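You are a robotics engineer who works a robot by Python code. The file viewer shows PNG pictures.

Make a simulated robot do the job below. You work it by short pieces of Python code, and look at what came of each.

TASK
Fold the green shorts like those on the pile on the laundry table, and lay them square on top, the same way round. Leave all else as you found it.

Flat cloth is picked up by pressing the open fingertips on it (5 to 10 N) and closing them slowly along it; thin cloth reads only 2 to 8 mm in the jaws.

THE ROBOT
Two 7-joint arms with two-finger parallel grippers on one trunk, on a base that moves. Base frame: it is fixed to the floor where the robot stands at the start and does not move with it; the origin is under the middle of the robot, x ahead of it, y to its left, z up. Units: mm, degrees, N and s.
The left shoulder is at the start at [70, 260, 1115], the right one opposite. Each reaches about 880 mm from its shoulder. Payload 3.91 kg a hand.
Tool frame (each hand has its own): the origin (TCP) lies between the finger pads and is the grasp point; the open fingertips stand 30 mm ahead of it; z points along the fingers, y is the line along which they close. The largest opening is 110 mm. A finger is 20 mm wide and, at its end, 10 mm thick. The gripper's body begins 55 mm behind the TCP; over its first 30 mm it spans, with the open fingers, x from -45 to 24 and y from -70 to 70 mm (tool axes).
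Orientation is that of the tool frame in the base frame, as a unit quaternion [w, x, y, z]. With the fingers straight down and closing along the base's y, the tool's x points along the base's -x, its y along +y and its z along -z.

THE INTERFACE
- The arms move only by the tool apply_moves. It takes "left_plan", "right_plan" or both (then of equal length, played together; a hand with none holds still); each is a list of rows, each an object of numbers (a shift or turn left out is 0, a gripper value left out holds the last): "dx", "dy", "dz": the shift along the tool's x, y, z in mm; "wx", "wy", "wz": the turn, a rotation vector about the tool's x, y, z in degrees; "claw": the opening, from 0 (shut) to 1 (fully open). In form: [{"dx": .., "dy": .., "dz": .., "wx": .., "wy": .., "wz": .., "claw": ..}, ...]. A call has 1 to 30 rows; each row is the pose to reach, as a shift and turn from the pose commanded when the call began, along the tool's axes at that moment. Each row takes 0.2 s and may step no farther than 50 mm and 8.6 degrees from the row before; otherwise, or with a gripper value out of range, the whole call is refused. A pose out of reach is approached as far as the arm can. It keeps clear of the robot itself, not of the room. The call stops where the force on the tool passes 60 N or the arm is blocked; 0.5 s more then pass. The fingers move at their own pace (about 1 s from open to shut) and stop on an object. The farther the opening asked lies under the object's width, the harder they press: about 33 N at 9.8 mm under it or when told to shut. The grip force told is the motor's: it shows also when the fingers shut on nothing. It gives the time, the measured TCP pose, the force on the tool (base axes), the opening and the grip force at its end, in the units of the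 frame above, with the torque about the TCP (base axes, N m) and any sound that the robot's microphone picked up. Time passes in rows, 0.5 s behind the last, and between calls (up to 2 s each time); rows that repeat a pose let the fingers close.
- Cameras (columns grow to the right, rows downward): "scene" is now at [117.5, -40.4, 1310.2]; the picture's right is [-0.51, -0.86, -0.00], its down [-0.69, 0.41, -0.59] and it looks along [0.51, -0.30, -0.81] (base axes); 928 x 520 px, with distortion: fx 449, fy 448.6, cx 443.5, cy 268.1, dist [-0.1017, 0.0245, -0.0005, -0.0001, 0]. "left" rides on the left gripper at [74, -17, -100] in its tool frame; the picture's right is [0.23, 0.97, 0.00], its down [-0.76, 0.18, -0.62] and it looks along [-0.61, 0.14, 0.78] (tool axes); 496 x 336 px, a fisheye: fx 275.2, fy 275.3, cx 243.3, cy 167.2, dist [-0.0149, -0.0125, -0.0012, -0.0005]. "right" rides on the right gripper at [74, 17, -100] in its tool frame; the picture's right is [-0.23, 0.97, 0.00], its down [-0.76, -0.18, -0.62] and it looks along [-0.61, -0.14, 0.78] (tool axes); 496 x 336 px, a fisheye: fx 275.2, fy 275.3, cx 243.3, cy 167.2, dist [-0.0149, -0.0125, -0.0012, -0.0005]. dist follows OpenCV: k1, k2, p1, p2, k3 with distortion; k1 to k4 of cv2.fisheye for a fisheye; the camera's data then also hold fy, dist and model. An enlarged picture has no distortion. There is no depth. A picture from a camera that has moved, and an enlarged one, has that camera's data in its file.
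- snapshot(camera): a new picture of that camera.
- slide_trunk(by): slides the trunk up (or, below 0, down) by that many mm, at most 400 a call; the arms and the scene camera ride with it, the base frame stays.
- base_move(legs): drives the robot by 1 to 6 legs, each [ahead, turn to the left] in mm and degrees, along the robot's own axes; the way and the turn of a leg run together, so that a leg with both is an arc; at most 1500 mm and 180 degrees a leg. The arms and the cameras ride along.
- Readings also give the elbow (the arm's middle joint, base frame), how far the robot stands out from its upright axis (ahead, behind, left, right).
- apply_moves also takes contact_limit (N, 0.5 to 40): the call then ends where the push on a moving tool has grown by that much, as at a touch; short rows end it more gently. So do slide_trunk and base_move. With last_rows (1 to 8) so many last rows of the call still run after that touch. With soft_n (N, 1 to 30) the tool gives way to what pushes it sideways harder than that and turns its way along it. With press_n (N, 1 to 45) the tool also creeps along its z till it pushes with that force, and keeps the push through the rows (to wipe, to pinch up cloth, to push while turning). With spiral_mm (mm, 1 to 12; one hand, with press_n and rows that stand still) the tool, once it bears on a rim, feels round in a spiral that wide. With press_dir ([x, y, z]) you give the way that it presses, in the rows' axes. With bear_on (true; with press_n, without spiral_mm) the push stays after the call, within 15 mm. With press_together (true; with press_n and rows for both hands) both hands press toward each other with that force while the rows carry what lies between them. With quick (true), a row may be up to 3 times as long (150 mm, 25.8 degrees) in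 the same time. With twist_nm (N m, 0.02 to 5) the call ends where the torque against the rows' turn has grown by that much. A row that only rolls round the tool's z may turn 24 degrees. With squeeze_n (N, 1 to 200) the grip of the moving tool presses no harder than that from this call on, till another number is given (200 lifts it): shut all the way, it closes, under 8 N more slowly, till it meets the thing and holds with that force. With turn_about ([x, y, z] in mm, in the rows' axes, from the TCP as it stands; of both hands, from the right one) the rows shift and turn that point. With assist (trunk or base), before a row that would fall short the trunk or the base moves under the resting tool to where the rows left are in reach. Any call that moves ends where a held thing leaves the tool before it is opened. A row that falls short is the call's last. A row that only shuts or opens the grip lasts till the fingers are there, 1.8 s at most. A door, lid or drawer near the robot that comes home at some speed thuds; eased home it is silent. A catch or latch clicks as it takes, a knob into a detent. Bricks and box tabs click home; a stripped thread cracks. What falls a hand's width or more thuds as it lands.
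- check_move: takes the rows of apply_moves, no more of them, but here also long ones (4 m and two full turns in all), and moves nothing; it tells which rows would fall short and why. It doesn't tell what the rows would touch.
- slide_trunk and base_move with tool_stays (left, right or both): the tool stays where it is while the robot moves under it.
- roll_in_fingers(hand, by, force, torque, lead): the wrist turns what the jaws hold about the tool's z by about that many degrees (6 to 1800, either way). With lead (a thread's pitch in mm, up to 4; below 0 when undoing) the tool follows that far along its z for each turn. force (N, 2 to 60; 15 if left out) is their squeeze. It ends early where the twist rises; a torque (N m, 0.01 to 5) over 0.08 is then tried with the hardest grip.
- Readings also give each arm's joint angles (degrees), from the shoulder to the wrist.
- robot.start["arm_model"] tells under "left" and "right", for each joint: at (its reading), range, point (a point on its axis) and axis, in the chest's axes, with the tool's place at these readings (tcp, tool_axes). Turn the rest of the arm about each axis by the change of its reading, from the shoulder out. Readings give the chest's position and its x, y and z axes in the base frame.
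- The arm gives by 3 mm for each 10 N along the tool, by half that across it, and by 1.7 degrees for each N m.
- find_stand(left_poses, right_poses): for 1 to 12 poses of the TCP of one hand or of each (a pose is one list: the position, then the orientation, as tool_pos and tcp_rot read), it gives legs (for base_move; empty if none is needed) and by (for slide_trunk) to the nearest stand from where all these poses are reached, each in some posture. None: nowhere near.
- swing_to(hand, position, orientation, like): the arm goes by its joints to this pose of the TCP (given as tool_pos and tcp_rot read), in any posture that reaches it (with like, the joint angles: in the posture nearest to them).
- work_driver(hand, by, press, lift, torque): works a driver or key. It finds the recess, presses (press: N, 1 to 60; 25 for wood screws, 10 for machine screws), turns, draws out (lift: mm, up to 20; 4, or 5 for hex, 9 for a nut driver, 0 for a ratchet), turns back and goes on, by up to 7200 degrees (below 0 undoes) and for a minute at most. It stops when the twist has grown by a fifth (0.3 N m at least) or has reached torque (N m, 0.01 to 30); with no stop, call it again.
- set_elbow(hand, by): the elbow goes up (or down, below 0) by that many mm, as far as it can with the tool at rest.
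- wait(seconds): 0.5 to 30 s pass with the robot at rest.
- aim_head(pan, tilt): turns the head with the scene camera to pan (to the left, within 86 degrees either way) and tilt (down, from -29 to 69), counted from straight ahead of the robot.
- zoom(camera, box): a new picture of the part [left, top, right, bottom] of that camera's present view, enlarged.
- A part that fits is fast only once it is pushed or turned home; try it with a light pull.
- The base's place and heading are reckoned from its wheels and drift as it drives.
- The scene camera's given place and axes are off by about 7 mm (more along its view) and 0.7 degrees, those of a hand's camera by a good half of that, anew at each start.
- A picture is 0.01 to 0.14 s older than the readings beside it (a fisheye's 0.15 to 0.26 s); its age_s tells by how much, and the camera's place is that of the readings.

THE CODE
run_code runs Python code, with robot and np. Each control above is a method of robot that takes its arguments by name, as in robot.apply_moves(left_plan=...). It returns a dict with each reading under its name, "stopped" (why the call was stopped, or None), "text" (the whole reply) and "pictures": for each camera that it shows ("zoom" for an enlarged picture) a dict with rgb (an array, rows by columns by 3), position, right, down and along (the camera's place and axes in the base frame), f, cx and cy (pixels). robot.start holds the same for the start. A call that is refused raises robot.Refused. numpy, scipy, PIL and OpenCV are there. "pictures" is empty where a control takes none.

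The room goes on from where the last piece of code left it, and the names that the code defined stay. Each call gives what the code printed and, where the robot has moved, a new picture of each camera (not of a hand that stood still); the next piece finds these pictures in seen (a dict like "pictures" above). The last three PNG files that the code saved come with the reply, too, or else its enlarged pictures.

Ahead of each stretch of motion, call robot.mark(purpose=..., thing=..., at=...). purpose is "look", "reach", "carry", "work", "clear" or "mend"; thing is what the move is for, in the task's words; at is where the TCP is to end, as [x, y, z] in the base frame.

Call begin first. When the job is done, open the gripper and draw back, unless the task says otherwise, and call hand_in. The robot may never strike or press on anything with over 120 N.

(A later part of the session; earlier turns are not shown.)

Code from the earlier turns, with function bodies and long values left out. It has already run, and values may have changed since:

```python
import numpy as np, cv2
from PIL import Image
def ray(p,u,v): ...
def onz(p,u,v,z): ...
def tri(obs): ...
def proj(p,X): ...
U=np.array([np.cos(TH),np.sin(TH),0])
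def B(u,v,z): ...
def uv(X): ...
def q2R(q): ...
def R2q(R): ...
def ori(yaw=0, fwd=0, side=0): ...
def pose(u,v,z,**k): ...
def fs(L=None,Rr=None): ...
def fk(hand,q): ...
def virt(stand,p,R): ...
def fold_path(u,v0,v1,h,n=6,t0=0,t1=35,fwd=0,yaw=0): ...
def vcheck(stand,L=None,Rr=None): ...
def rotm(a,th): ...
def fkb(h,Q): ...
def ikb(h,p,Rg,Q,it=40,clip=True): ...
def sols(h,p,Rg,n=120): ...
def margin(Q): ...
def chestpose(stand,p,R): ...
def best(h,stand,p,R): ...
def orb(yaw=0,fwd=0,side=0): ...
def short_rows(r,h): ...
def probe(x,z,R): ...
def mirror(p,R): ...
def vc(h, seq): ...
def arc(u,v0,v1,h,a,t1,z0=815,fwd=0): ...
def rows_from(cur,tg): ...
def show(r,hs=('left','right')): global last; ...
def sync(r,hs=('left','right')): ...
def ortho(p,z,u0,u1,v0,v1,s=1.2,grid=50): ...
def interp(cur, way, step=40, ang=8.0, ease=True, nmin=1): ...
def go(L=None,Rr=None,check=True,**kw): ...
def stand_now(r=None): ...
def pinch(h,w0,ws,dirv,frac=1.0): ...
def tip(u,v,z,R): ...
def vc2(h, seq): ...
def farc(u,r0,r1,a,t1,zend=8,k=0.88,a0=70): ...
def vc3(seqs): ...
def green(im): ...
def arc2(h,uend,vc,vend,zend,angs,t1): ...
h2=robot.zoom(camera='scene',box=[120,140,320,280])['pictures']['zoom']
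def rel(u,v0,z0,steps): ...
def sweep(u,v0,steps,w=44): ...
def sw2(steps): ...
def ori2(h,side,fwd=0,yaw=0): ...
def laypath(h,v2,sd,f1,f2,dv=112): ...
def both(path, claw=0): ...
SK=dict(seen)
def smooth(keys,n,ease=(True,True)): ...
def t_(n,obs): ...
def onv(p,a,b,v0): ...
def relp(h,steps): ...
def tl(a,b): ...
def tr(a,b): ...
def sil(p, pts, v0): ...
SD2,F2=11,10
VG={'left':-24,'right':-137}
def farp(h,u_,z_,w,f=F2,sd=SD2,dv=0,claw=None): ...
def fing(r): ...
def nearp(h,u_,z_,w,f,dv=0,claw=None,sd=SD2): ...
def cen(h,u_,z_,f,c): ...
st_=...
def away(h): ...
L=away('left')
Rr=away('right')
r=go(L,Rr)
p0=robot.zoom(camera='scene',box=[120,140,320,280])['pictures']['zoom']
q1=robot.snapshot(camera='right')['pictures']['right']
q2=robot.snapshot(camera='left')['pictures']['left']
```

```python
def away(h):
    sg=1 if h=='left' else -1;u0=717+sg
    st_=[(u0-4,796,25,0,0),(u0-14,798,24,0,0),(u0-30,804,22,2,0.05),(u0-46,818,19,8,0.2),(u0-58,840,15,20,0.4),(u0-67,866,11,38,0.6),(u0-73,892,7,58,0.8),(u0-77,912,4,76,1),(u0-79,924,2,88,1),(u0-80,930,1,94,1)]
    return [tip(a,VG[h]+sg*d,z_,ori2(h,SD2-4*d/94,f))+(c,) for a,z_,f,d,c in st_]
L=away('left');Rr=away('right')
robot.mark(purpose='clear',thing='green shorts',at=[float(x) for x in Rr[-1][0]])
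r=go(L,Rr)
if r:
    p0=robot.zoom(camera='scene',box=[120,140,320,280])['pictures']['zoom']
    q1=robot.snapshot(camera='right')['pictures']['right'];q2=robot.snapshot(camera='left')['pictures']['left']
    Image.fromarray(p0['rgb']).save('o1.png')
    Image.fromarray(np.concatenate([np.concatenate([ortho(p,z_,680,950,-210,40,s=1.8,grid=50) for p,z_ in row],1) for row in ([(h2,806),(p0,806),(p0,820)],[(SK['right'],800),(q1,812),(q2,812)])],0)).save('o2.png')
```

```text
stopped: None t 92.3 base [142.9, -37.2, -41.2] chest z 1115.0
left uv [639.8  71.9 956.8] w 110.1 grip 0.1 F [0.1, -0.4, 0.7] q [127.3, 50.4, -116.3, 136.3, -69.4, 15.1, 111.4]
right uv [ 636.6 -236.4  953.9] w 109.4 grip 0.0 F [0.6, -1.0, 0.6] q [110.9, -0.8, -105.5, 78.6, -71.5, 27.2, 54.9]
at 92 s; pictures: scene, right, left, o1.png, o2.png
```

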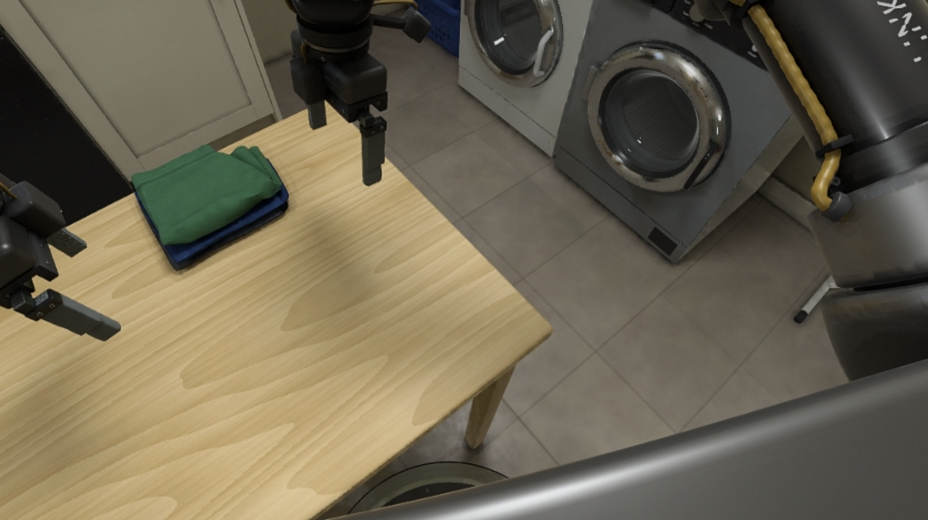

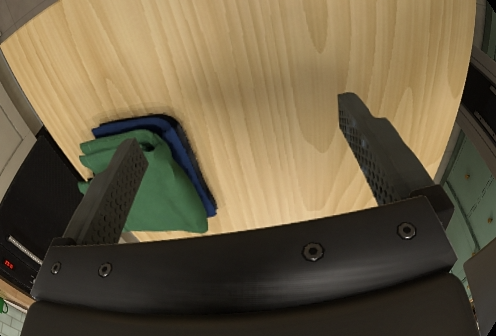

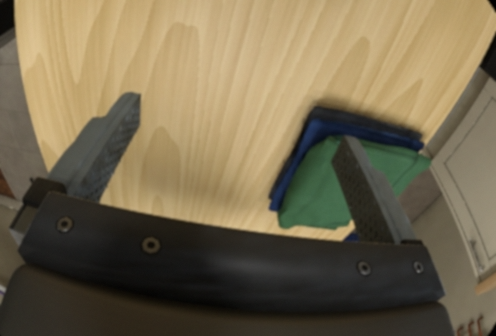

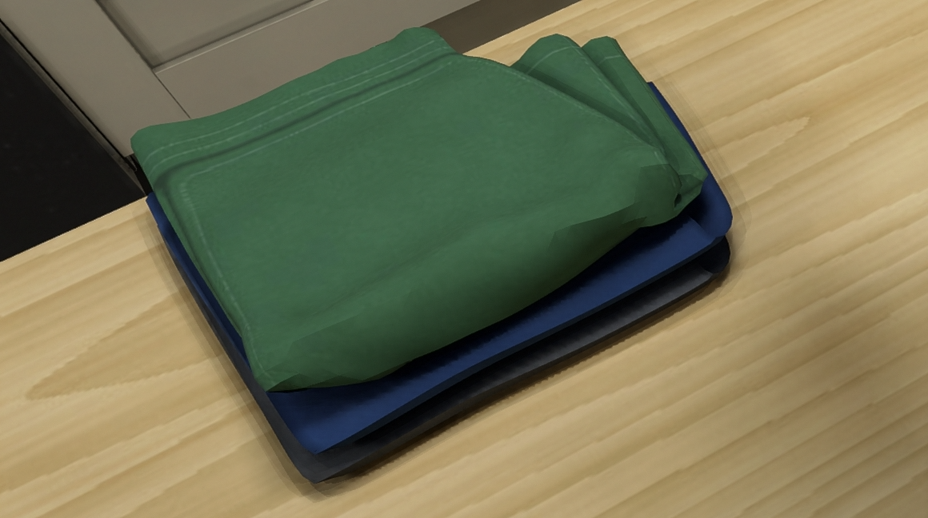

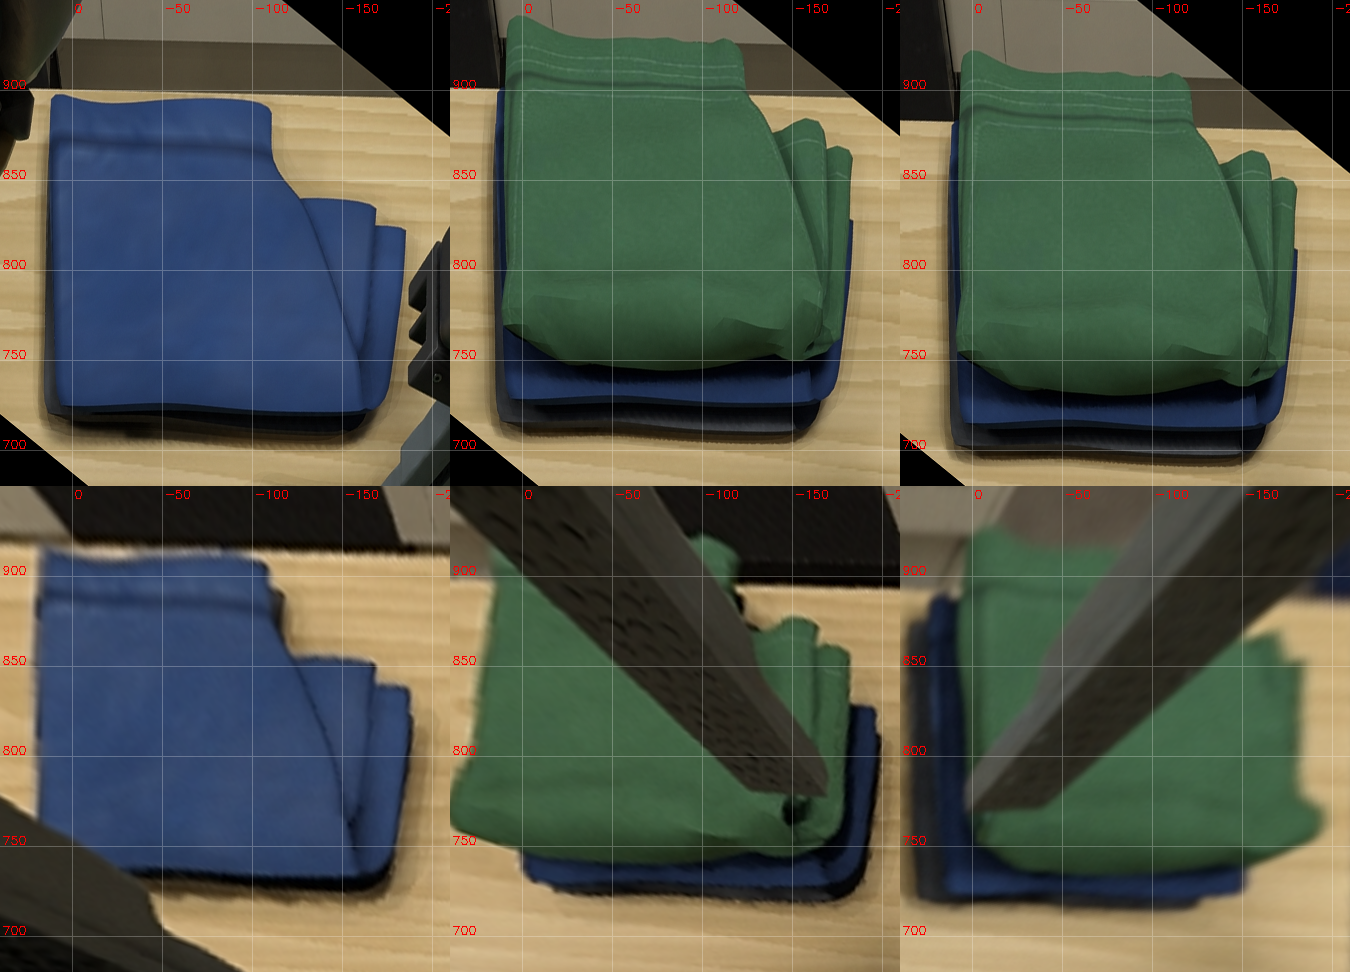

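```python
w1=robot.zoom(camera='right',box=[70,100,230,245])['pictures']['zoom']
w2=robot.zoom(camera='left',box=[260,95,440,250])['pictures']['zoom']
Image.fromarray(np.concatenate([cv2.resize(w1['rgb'],None,fx=1.6,fy=1.6,interpolation=cv2.INTER_CUBIC),cv2.resize(w2['rgb'],None,fx=1.6,fy=1.6,interpolation=cv2.INTER_CUBIC)],1)).save('o1.png')
Image.fromarray(robot.zoom(camera='scene',box=[125,135,305,275])['pictures']['zoom']['rgb']).save('o2.png')
```

```text
at 92 s; pictures: o1.png, o2.png
```

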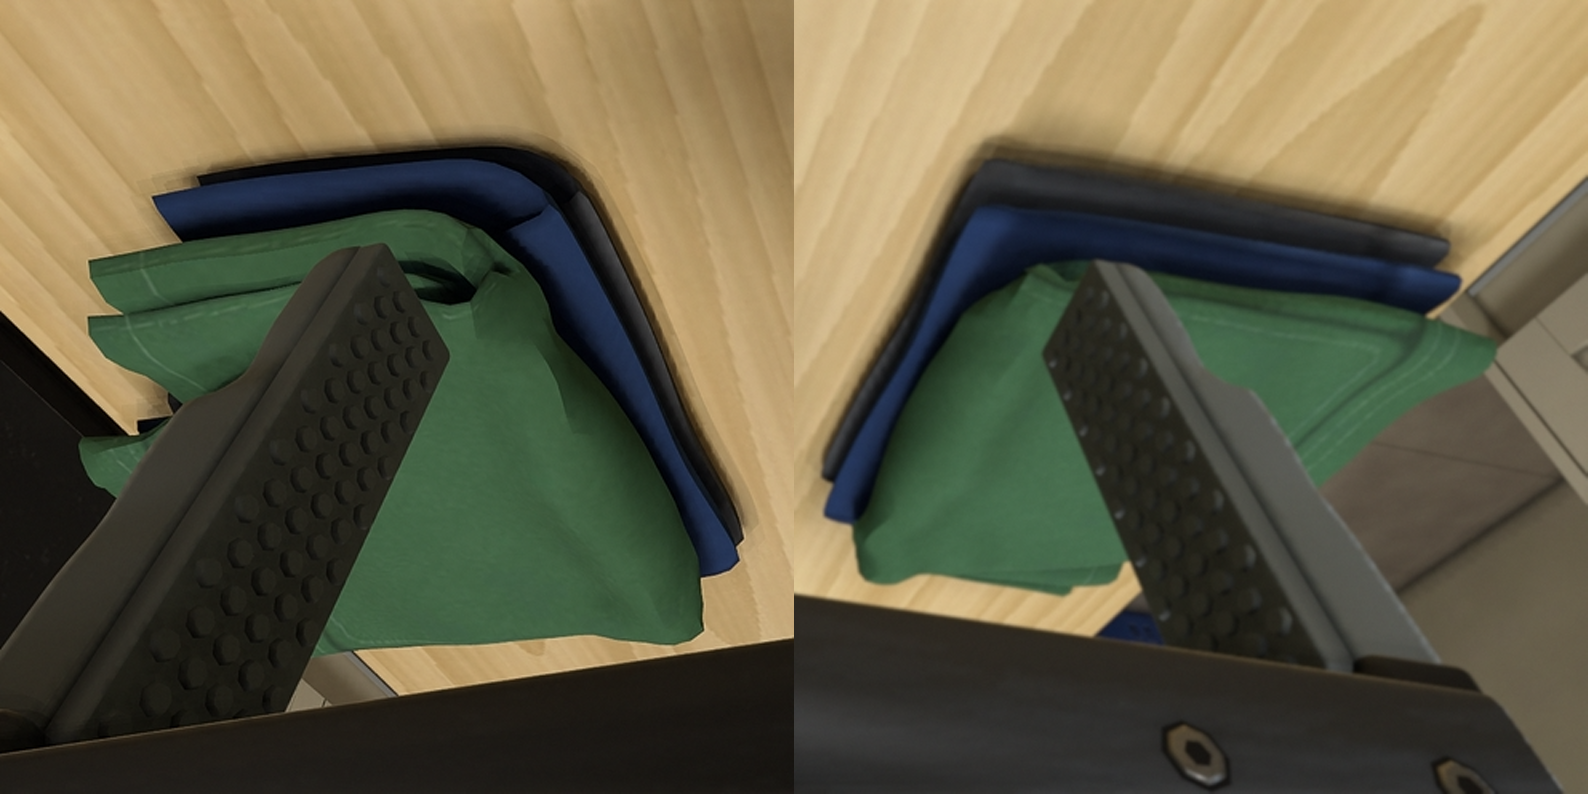

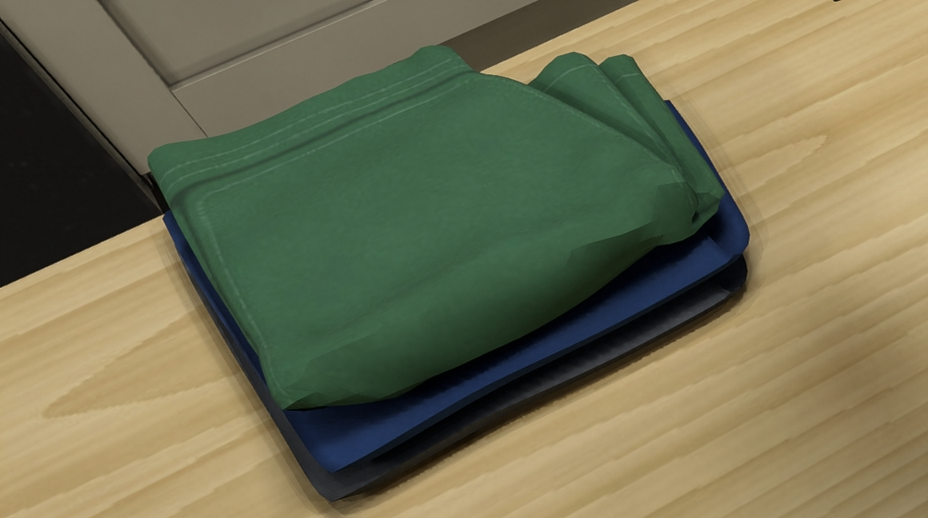

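```python
s=1.6
def tl(a,b): return (w2,(a-794)/s,b/s)
def tr(a,b): return (w1,a/s,b/s)
t_('blue near L',[tl(980,209),tr(736,570),(p0,317,452)])
t_('blue near R',[tr(549,207),(p0,716,245)])
t_('blue hem',[tr(153,197),(p0,652,83)])
t_('blue waist L',[tl(1459,277),(p0,146,198)])
t_('grey near L',[tl(985,161),(p0,316,482)])
t_('green fold L',[tl(1028,270),tr(700,635),(p0,270,390)])
t_('green fold R',[tr(497,268),(p0,680,197)])
t_('green outer hem',[tr(89,262),(p0,612,38)])
t_('green inner hem',[tr(88,319),(p0,564,36)])
t_('green waist R',[tr(80,445),(p0,425,28)])
t_('green waist L',[tl(1496,348),(p0,134,135)])
print('nose');sil(w1,[(a/s,b/s) for a,b in [(551,322),(600,385),(650,460),(690,550)]],0);sil(w2,[((a-794)/s,b/s) for a,b in [(975,300),(925,365),(885,435),(860,510)]],0);sil(p0,[(375,378),(480,328),(570,280),(640,228)],0)
```

```text
blue near L [731.9   7.3 805.5] [2.3, 3.8, 2.0]
blue near R [ 734.6 -161.1  798.6] [2.1, 2.1]
blue hem [ 841.5 -186.1  794.1] [0.9, 0.9]
blue waist L [905.9  14.6 798.9] [1.8, 1.8]
grey near L [732.6  14.6 787.5] [0.9, 0.9]
green fold L [743.4   6.  832. ] [2.9, 3.9, 1.6]
green fold R [ 747.  -158.8  818.7] [1.4, 1.4]
green outer hem [ 856.3 -181.3  812.6] [0.3, 0.3]
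green inner hem [ 868.8 -164.9  814.5] [0.5, 0.5]
green waist R [ 910.1 -118.8  815.2] [0.7, 0.7]
green waist L [918.    3.  819.5] [1.8, 1.8]
nose
815 [[745.0, -133.0], [741.0, -105.0], [739.0, -69.0], [743.0, -18.0]]
822 [[741.0, -139.0], [738.0, -112.0], [736.0, -76.0], [739.0, -27.0]]
830 [[737.0, -145.0], [733.0, -120.0], [731.0, -85.0], [735.0, -38.0]]
815 [[738.0, -20.0], [733.0, -52.0], [732.0, -92.0], [738.0, -140.0]]
822 [[735.0, -14.0], [730.0, -46.0], [729.0, -84.0], [734.0, -131.0]]
830 [[731.0, -8.0], [726.0, -39.0], [725.0, -75.0], [730.0, -121.0]]
815 [[740.0, -26.0], [737.0, -67.0], [737.0, -105.0], [744.0, -139.0]]
822 [[733.0, -26.0], [730.0, -67.0], [730.0, -104.0], [737.0, -138.0]]
830 [[725.0, -27.0], [722.0, -67.0], [722.0, -104.0], [729.0, -137.0]]
at 92 s; pictures: none, as the robot has not moved
```

Request:
hand_in()

```text
Handed in.
```

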